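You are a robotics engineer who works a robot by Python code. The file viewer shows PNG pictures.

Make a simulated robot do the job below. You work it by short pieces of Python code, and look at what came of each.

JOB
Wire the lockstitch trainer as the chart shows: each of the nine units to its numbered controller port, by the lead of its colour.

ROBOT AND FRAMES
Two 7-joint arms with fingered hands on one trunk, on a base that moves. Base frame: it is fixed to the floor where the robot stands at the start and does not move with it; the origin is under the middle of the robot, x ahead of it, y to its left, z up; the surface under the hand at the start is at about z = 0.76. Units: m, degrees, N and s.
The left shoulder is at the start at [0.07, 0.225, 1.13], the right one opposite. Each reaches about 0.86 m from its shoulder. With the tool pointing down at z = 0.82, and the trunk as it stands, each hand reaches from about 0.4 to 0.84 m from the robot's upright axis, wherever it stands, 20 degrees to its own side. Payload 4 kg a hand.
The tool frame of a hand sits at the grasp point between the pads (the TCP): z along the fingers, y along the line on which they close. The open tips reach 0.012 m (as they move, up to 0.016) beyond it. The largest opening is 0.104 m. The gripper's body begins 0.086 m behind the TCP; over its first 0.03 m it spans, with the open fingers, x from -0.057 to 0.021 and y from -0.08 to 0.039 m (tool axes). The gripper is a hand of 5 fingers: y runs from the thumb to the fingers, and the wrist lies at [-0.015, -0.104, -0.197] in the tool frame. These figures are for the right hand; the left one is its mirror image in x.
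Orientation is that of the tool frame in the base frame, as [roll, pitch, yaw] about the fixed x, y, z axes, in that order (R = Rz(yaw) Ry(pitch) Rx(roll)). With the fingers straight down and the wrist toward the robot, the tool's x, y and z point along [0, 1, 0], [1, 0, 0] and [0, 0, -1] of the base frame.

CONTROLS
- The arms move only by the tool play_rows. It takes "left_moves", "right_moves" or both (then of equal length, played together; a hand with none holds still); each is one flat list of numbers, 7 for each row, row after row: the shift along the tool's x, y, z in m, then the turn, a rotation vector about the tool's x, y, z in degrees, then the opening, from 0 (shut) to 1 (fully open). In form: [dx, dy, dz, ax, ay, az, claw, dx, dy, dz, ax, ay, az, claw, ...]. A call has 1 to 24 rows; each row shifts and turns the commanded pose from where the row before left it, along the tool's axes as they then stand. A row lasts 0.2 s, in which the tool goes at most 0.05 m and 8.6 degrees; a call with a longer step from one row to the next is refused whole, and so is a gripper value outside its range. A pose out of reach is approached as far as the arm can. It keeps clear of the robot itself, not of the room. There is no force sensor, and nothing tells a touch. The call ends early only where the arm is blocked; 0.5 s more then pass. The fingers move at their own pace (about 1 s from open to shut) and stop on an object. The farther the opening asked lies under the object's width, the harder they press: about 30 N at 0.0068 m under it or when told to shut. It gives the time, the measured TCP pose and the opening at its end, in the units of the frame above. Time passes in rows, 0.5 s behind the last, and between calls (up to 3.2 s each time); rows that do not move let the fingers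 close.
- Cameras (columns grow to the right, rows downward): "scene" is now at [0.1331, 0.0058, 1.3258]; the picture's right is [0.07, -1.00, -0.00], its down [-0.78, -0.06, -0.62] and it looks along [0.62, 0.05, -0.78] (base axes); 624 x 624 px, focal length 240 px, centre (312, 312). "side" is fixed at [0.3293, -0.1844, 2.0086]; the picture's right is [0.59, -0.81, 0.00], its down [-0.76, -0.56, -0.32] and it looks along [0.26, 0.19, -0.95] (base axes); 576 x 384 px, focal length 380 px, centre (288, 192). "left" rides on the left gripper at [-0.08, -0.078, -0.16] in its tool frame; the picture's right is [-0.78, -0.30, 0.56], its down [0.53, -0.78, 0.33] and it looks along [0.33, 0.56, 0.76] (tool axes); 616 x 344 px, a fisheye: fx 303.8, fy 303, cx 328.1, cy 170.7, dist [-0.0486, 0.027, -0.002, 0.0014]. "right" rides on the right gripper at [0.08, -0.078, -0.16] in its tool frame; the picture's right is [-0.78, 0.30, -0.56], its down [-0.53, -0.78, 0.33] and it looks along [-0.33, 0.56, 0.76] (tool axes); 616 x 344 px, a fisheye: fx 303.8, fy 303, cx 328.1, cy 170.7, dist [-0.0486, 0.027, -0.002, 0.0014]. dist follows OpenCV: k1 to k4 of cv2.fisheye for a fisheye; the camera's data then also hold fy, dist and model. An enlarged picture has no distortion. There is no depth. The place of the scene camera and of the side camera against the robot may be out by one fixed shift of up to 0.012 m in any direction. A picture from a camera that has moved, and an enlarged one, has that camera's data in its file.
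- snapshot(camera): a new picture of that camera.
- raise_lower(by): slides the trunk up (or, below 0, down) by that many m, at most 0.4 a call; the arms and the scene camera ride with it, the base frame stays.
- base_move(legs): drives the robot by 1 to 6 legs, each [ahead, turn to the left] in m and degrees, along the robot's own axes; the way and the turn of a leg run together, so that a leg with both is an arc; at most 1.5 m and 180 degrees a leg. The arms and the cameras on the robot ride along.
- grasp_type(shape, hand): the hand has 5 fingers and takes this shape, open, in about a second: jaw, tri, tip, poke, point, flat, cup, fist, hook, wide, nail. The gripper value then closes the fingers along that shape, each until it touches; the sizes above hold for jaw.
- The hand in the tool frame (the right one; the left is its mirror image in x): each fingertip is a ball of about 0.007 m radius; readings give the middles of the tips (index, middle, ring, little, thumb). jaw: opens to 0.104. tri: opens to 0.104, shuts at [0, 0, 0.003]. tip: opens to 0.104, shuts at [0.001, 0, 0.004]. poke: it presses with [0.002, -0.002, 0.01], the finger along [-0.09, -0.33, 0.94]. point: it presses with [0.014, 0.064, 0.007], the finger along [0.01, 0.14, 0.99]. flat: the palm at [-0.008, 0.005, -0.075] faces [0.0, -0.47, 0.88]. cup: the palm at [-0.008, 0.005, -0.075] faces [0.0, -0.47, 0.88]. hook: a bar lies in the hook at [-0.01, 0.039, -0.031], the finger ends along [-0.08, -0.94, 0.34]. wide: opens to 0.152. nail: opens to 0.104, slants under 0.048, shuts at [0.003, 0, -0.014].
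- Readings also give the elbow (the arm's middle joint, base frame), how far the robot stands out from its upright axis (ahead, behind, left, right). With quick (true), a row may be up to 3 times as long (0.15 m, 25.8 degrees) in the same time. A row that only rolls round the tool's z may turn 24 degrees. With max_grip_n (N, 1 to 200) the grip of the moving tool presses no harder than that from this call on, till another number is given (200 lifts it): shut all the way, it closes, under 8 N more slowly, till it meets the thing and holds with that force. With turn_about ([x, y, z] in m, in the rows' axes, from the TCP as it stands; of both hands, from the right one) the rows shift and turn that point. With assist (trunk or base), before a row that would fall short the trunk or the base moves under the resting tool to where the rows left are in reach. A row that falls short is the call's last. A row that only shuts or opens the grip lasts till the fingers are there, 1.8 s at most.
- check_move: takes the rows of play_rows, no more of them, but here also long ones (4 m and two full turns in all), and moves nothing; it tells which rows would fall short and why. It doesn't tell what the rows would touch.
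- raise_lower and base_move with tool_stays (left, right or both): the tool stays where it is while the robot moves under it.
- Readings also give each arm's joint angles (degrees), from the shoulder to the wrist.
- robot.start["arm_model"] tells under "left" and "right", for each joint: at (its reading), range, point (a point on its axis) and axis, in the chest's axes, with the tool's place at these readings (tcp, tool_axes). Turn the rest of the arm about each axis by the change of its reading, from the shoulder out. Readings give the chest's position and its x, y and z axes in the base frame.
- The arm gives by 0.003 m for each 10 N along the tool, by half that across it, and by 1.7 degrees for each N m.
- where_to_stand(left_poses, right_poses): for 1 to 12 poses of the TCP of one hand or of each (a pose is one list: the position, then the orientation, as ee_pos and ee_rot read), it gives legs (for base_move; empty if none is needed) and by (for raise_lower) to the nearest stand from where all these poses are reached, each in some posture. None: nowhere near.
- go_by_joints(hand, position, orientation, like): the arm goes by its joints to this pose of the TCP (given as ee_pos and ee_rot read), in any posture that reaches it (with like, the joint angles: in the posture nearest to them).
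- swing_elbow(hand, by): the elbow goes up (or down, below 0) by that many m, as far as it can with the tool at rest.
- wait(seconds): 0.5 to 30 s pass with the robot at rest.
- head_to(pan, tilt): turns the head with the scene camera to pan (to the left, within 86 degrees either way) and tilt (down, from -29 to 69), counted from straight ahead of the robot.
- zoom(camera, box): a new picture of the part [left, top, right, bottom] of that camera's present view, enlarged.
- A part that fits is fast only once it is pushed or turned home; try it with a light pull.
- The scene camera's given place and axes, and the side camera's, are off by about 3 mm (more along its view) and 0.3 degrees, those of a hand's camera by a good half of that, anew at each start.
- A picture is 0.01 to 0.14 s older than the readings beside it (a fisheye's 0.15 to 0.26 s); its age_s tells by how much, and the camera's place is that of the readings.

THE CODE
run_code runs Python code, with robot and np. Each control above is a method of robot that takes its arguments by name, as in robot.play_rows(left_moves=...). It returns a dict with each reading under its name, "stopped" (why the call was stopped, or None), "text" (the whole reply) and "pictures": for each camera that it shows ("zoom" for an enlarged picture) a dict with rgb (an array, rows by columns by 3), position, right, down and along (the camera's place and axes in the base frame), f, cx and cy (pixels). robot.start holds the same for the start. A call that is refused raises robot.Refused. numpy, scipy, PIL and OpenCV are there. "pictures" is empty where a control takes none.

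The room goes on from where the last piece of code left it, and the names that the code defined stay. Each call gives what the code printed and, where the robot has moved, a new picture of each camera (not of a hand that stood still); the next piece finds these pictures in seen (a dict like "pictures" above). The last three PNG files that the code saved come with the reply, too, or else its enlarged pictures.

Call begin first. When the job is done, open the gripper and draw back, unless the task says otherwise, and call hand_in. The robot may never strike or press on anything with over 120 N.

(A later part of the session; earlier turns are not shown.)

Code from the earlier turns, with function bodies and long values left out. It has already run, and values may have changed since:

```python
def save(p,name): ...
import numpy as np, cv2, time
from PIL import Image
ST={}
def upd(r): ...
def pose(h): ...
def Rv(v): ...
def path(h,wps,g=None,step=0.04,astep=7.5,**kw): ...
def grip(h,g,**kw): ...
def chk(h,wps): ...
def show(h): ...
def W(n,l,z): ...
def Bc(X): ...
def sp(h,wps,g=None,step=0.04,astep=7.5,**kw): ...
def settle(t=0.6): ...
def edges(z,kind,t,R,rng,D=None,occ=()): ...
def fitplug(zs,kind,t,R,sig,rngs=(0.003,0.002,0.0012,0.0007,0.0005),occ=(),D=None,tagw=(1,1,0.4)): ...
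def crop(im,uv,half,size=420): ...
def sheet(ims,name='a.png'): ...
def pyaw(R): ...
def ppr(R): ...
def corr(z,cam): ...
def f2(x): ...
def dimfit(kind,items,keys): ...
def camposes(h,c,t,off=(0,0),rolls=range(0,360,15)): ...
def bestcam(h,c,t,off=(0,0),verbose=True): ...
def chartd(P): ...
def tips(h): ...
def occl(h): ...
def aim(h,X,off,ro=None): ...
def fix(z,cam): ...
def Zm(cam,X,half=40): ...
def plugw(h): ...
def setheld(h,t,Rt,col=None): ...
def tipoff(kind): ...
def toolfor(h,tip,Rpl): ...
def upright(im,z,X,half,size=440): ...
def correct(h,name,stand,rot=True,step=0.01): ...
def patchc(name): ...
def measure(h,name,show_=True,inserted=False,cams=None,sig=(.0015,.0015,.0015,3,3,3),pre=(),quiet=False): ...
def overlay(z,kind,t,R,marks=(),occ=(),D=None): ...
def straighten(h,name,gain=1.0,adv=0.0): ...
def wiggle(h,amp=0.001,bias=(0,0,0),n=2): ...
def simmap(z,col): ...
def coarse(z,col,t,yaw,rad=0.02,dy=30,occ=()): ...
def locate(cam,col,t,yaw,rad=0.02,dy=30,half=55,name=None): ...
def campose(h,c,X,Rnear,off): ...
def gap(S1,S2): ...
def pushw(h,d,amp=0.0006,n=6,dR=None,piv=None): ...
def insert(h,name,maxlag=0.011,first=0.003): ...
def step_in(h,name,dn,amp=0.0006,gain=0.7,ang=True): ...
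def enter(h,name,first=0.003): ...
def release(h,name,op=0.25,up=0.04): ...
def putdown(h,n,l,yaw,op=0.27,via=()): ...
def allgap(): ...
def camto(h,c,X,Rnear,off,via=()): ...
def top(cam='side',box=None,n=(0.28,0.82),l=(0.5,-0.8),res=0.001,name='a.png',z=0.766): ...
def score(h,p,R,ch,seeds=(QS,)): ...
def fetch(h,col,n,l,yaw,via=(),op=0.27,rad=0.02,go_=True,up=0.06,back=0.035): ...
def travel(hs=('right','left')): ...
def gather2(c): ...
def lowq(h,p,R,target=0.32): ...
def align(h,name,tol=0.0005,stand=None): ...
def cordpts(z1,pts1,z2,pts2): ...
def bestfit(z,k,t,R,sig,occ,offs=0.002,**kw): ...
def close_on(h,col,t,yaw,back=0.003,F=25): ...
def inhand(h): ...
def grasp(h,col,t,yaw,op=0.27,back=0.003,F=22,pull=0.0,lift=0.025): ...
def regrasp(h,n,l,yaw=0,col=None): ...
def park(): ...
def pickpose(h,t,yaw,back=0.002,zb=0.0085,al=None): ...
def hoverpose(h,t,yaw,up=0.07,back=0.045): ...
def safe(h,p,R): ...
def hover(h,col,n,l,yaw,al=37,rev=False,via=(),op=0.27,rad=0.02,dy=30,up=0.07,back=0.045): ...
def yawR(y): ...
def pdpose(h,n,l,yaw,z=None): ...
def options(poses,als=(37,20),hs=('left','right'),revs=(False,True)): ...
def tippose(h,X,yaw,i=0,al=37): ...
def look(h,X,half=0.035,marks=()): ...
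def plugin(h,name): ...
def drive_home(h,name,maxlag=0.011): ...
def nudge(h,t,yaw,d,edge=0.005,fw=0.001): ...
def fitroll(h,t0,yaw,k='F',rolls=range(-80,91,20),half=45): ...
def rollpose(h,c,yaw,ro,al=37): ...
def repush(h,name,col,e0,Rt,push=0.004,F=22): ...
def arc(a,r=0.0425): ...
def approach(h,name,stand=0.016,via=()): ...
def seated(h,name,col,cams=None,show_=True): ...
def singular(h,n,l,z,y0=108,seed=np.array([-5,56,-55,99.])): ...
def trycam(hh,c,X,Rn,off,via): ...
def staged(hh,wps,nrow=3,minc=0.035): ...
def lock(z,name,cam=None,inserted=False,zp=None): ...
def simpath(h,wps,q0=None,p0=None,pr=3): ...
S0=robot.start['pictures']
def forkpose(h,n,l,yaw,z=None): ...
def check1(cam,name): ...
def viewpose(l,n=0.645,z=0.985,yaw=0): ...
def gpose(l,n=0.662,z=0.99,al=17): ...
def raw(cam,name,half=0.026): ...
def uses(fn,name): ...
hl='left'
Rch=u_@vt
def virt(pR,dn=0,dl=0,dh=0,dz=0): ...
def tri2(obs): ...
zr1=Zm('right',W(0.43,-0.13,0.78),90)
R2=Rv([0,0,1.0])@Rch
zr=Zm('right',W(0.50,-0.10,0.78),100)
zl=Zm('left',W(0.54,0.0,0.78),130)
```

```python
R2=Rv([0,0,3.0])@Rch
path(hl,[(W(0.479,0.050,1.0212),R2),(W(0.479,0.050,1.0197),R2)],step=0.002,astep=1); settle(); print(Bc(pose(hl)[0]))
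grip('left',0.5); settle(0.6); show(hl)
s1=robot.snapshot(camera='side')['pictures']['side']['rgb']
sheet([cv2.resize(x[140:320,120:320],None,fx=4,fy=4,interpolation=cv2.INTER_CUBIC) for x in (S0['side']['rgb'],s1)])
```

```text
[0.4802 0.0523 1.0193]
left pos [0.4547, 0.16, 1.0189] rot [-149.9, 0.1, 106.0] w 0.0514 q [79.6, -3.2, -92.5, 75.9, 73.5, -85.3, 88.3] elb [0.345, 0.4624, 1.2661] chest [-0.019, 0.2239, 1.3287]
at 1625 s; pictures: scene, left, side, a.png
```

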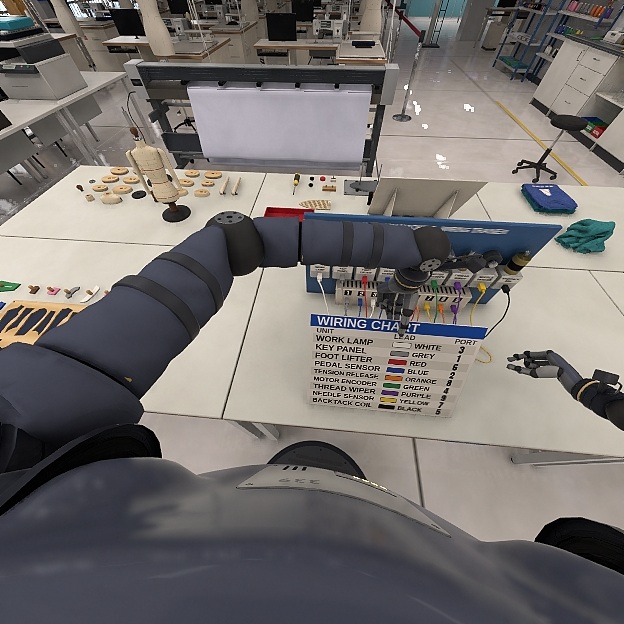

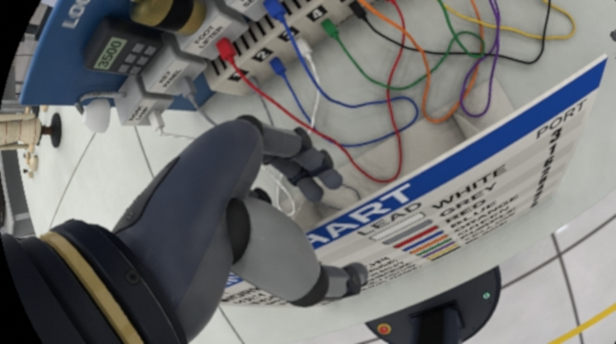

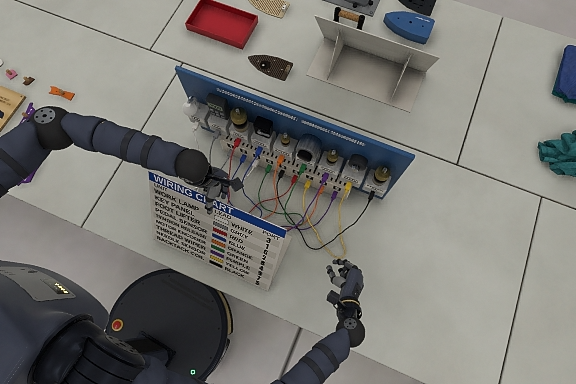

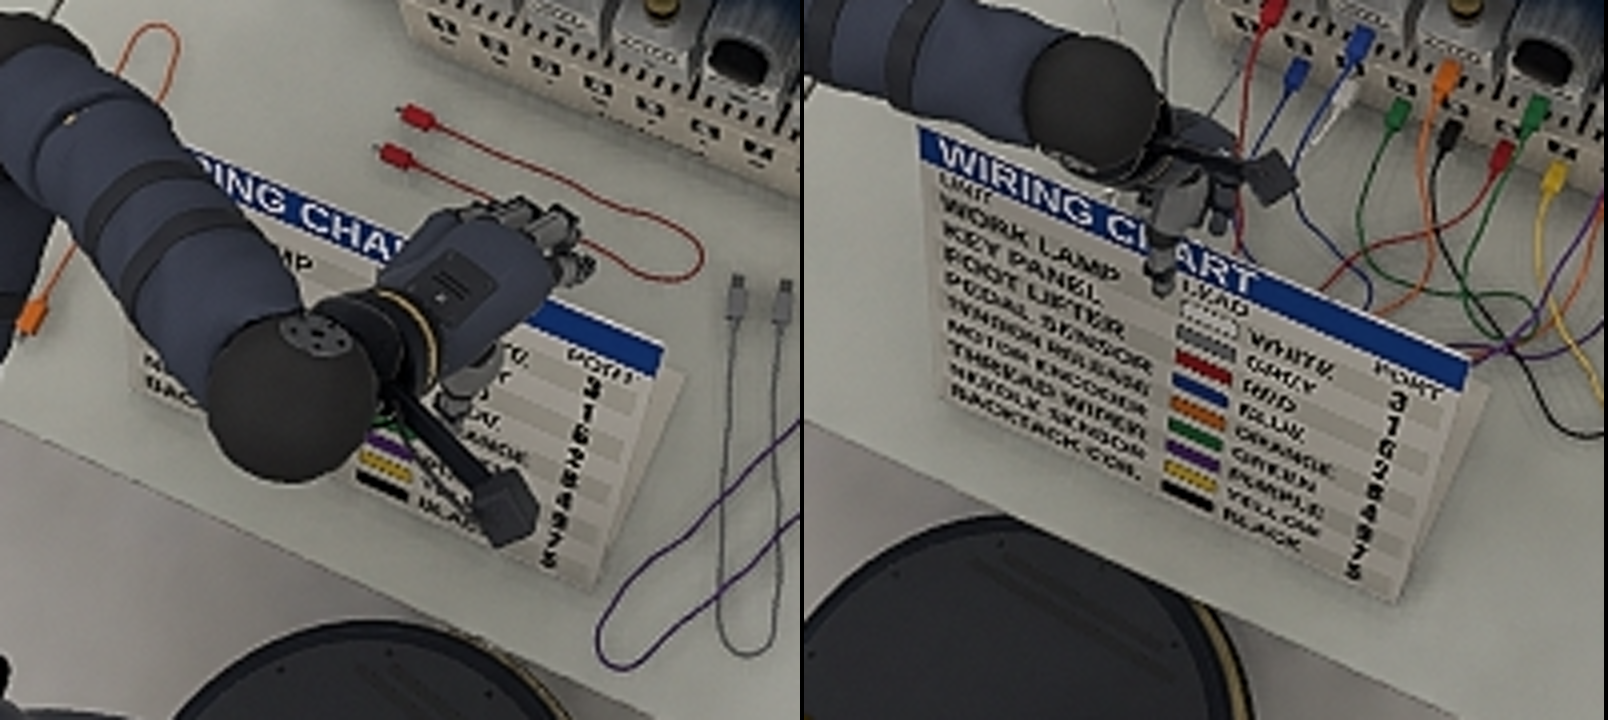

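```python
p0,R0=pose(hl)
wp=[(p0-0.05*R0[:,2],R0),(p0-0.05*R0[:,2]+[0,0,0.07],R0)]
print(chk(hl,wp)[:60]); sp(hl,wp,step=0.012); settle(); show(hl)
# last look at the plugs from the left camera, from above
ims_=[]
for x in ('u2','u3','u4','u5'):
    try: ims_.append(raw('left',x))
    except Exception as ex: print(x,ex)
sheet(ims_,'b.png')
```

```text
every row is in reach
left fingertips at the last pose, as n
left pos [0.4789, 0.1656, 1.132] rot [-149.8, 0.1, 106.0] w 0.0514 q [91.7, -3.6, -87.1, 72.5, 84.0, -92.3, 83.9] elb [0.3467, 0.4644, 1.3381] chest [-0.0183, 0.2254, 1.3261]
at 1628 s; pictures: scene, left, side, b.png
```

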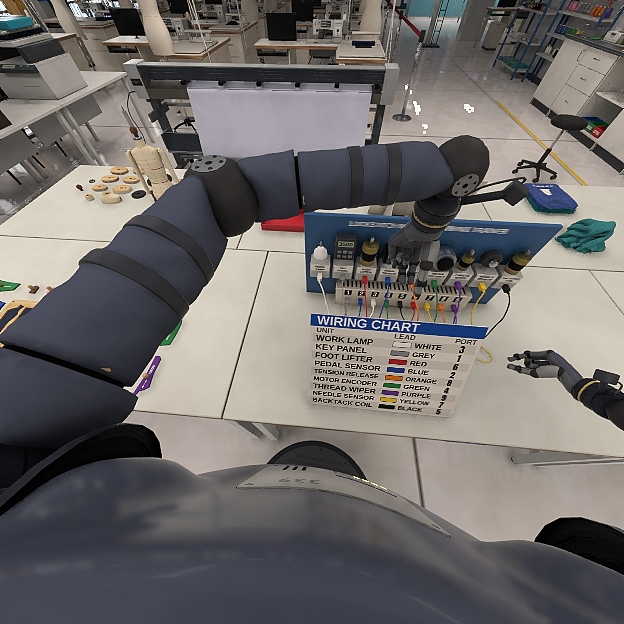

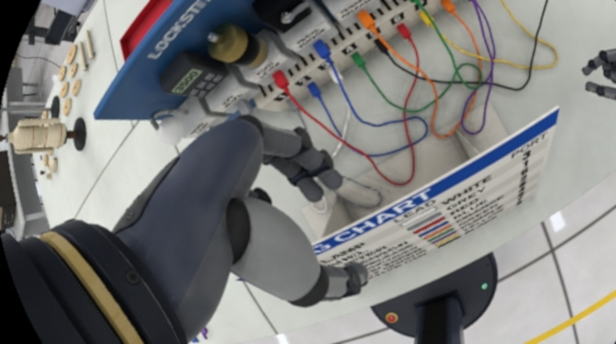

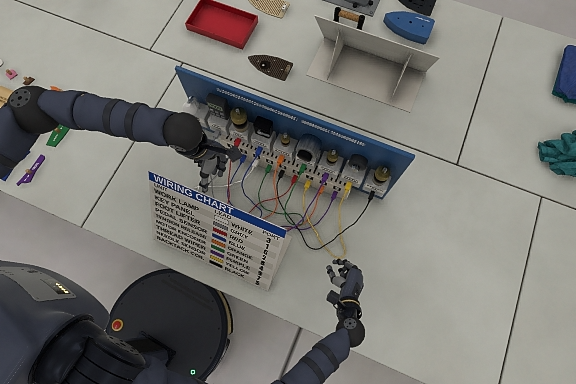

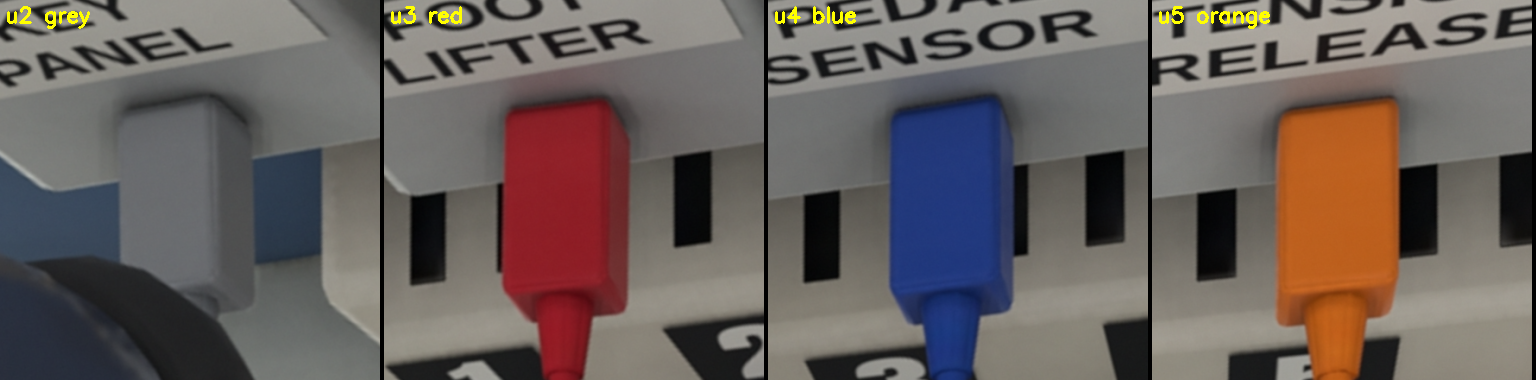

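```python
ims_=[check1('left',x) for x in ('p2','p4','p5','p6')]; sheet(ims_,'a.png')
p0,R0=pose(hl)
wp=[(W(0.50,0.20,1.14),R0),(W(0.50,0.36,1.14),R0)]
t_=chk(hl,wp); print(t_[:60]); sp(hl,wp,step=0.025); settle(); show(hl)
sheet([check1('left',x) for x in ('u1','u2','p1','p3')],'b.png')
```

```text
p2 blue front mm [0.12 0.08 0.01] [ 0.7 -0.  -0.6] [(54, 78)] lock 0.98
p4 green front mm [0.21 0.4  0.04] [ 0.1 -0.1  0.8] [(52, 77)] lock 1.0
p5 black front mm [-0.23 -1.19  0.05] [-3.4  0.2 -4.5] [(29, 71)] lock 1.0
p6 red front mm [ 0.01 -0.32 -0.  ] [-0.3 -0.1  5.8] [(54, 70)] lock 0.99
every row is in reach
left fingertips at the last pose, as n
left pos [0.404, 0.4649, 1.1418] rot [-149.9, -0.3, 106.1] w 0.0514 q [89.8, 48.6, -83.3, 111.7, 85.6, -94.1, 70.8] elb [0.2166, 0.7217, 1.3307] chest [-0.0192, 0.2247, 1.3286]
u1 white front mm [-0.24  0.24  0.05] [ 1.4 -0.   1.8] [(54, 69)] lock 0.98
u2 grey front mm [ 0.09 -0.06  0.03] [-0.8  0.2  0.9] [(7, 9)] lock 0.0
p1 grey front mm [ 0.78 -0.32  0.02] [-0.7  0.  -2.2] [(24, 77)] lock 0.91
p3 white front mm [ 0.47 -0.1  -0.  ] [ 0.4 -0.1 66.3] [(6, 11)] lock 0.41
at 1632 s; pictures: scene, left, side, a.png, b.png
```

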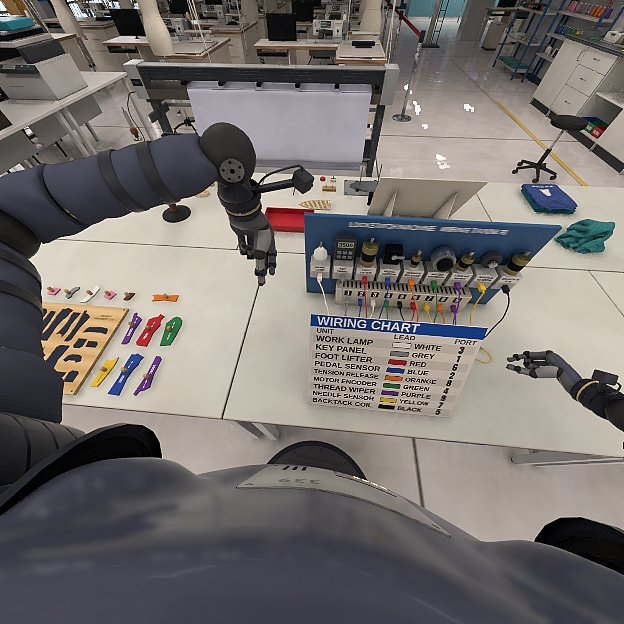

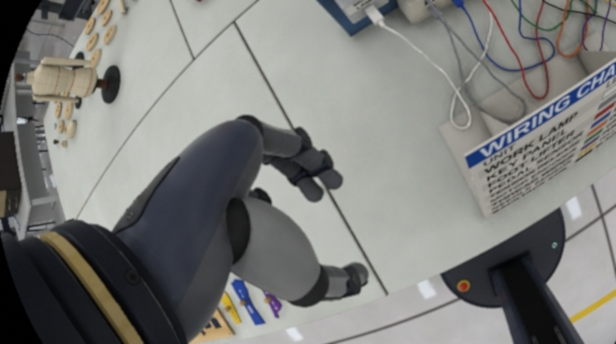

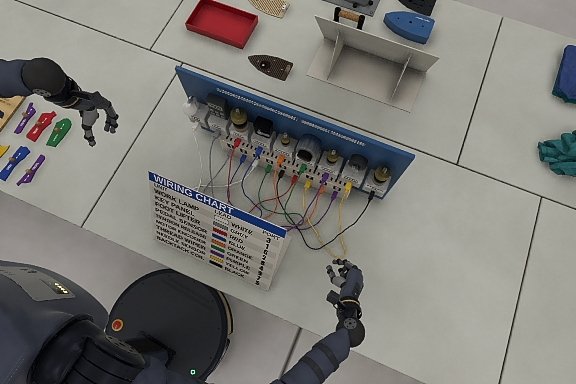

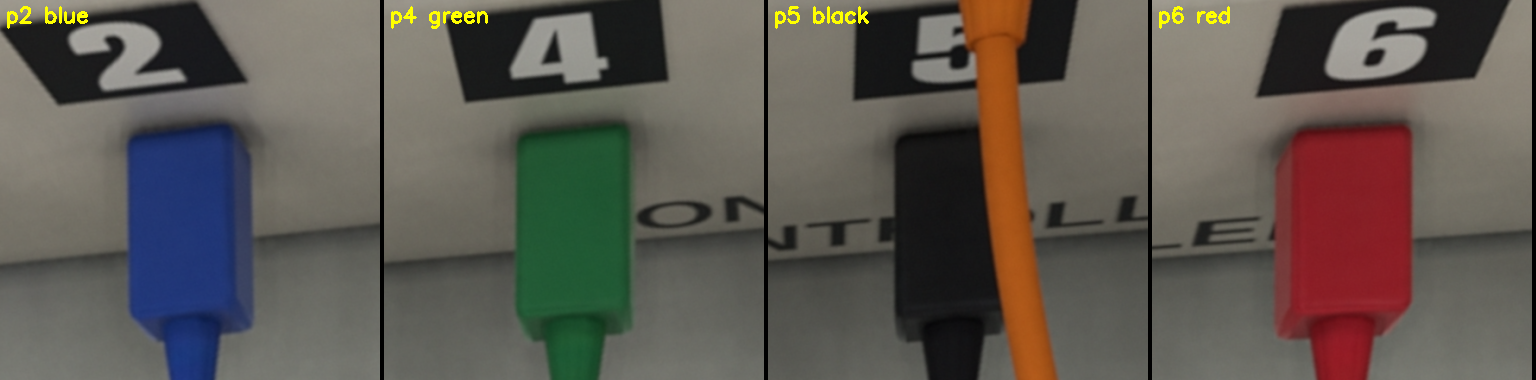

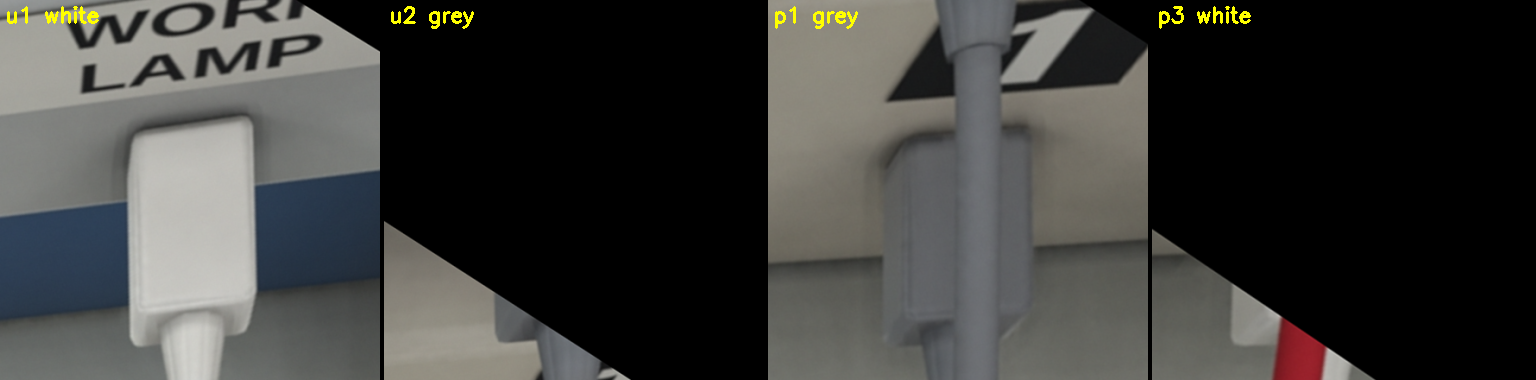

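```python
p0,R0=pose('right')
wp=[(W(0.44,-0.36,0.96),R0),(W(0.42,-0.42,1.05),R0)]
t_=chk('right',wp); print(t_[:60]); sp('right',wp,step=0.025); grip('right',1.0); 
p0,R0=pose(hl); sp(hl,[(W(0.47,0.44,1.17),R0)],step=0.025); grip('left',1.0)
upd(robot.wait(seconds=5)); show('right'); show(hl)
z=Zm('scene',W(0.70,-0.04,0.88),125); save(z,'a.png')
s1=robot.snapshot(camera='side')['pictures']['side']['rgb']
Image.fromarray(np.vstack([cv2.resize(x,None,fx=1.6,fy=1.6,interpolation=cv2.INTER_CUBIC) for x in (S0['side']['rgb'],s1)])).save('b.png')
```

```text
every row is in reach
right fingertips at the last pose, as 
right pos [0.5038, -0.3139, 1.0506] rot [-179.9, -45.1, 78.1] w 0.1006 q [-24.5, 68.6, 28.5, 67.8, 123.3, -58.1, -13.6] elb [0.0953, -0.3019, 1.2139] chest [-0.0192, 0.2247, 1.3215]
left pos [0.3578, 0.5335, 1.1696] rot [-150.1, -0.3, 106.2] w 0.099 q [92.4, 63.2, -79.2, 118.3, 90.7, -98.0, 63.0] elb [0.1435, 0.7606, 1.3324] chest [-0.0192, 0.2247, 1.3215]
at 1647 s; pictures: scene, right, left, side, a.png, b.png
```

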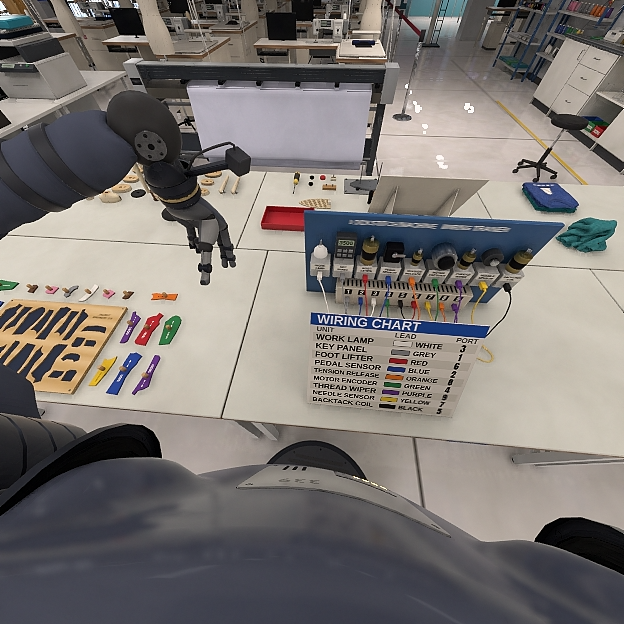

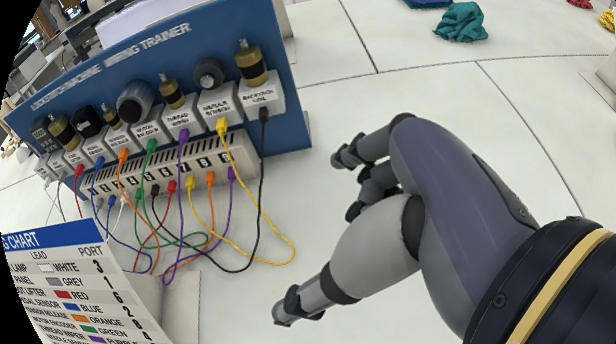

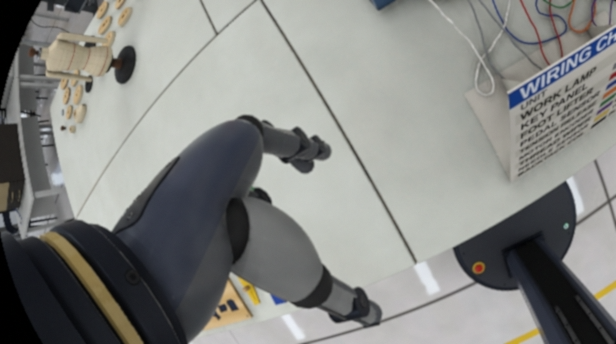

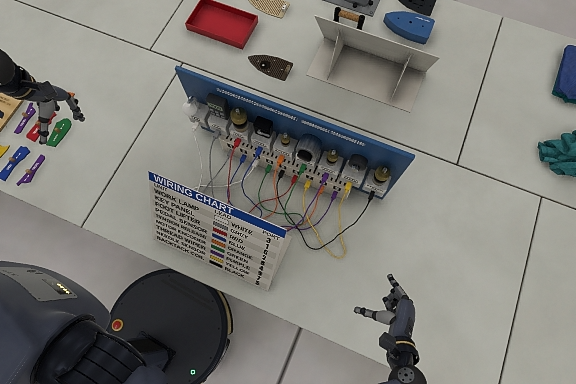

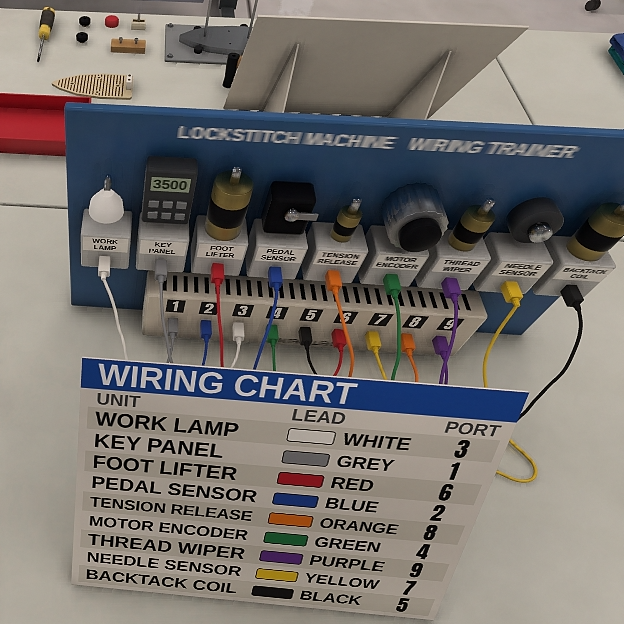

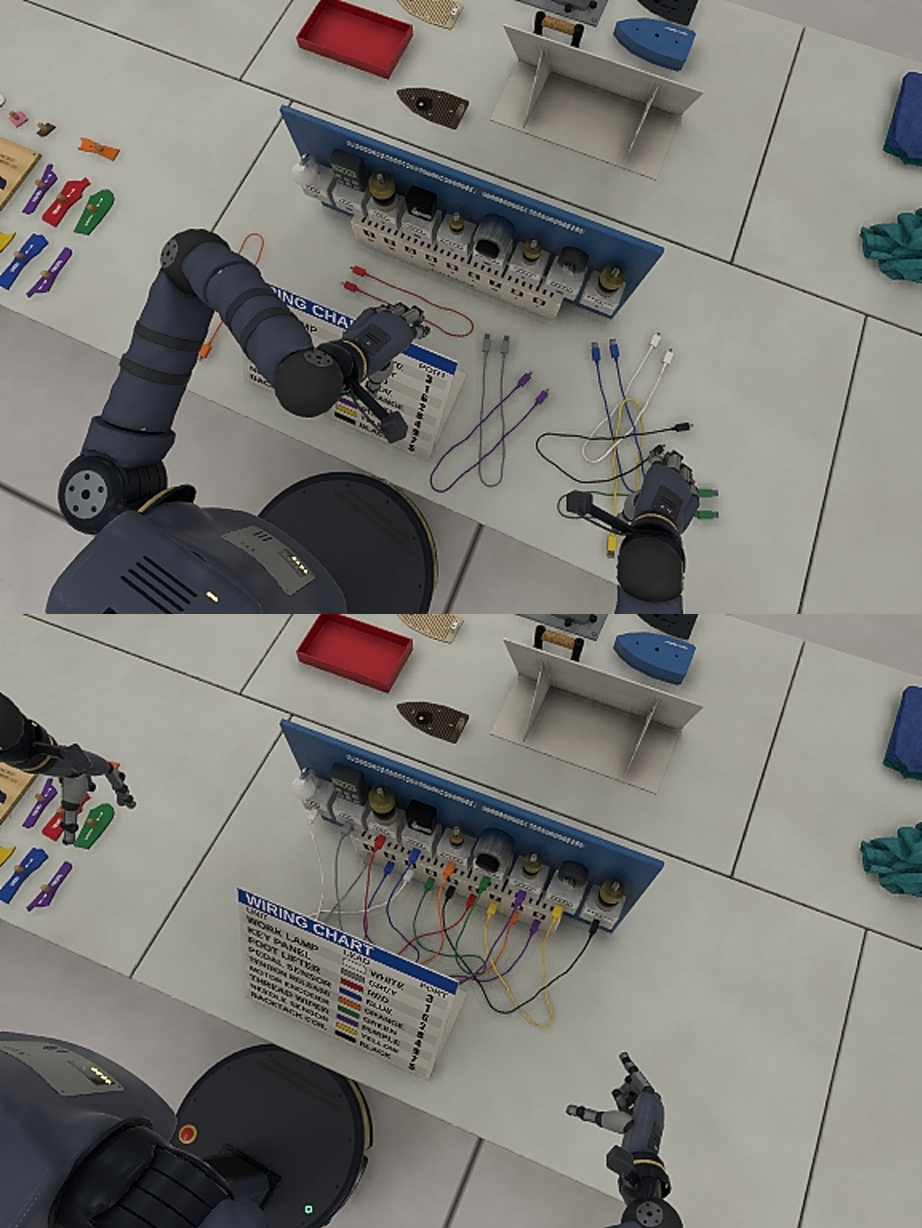

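Request:
hand_in()

```text
Handed in.
```

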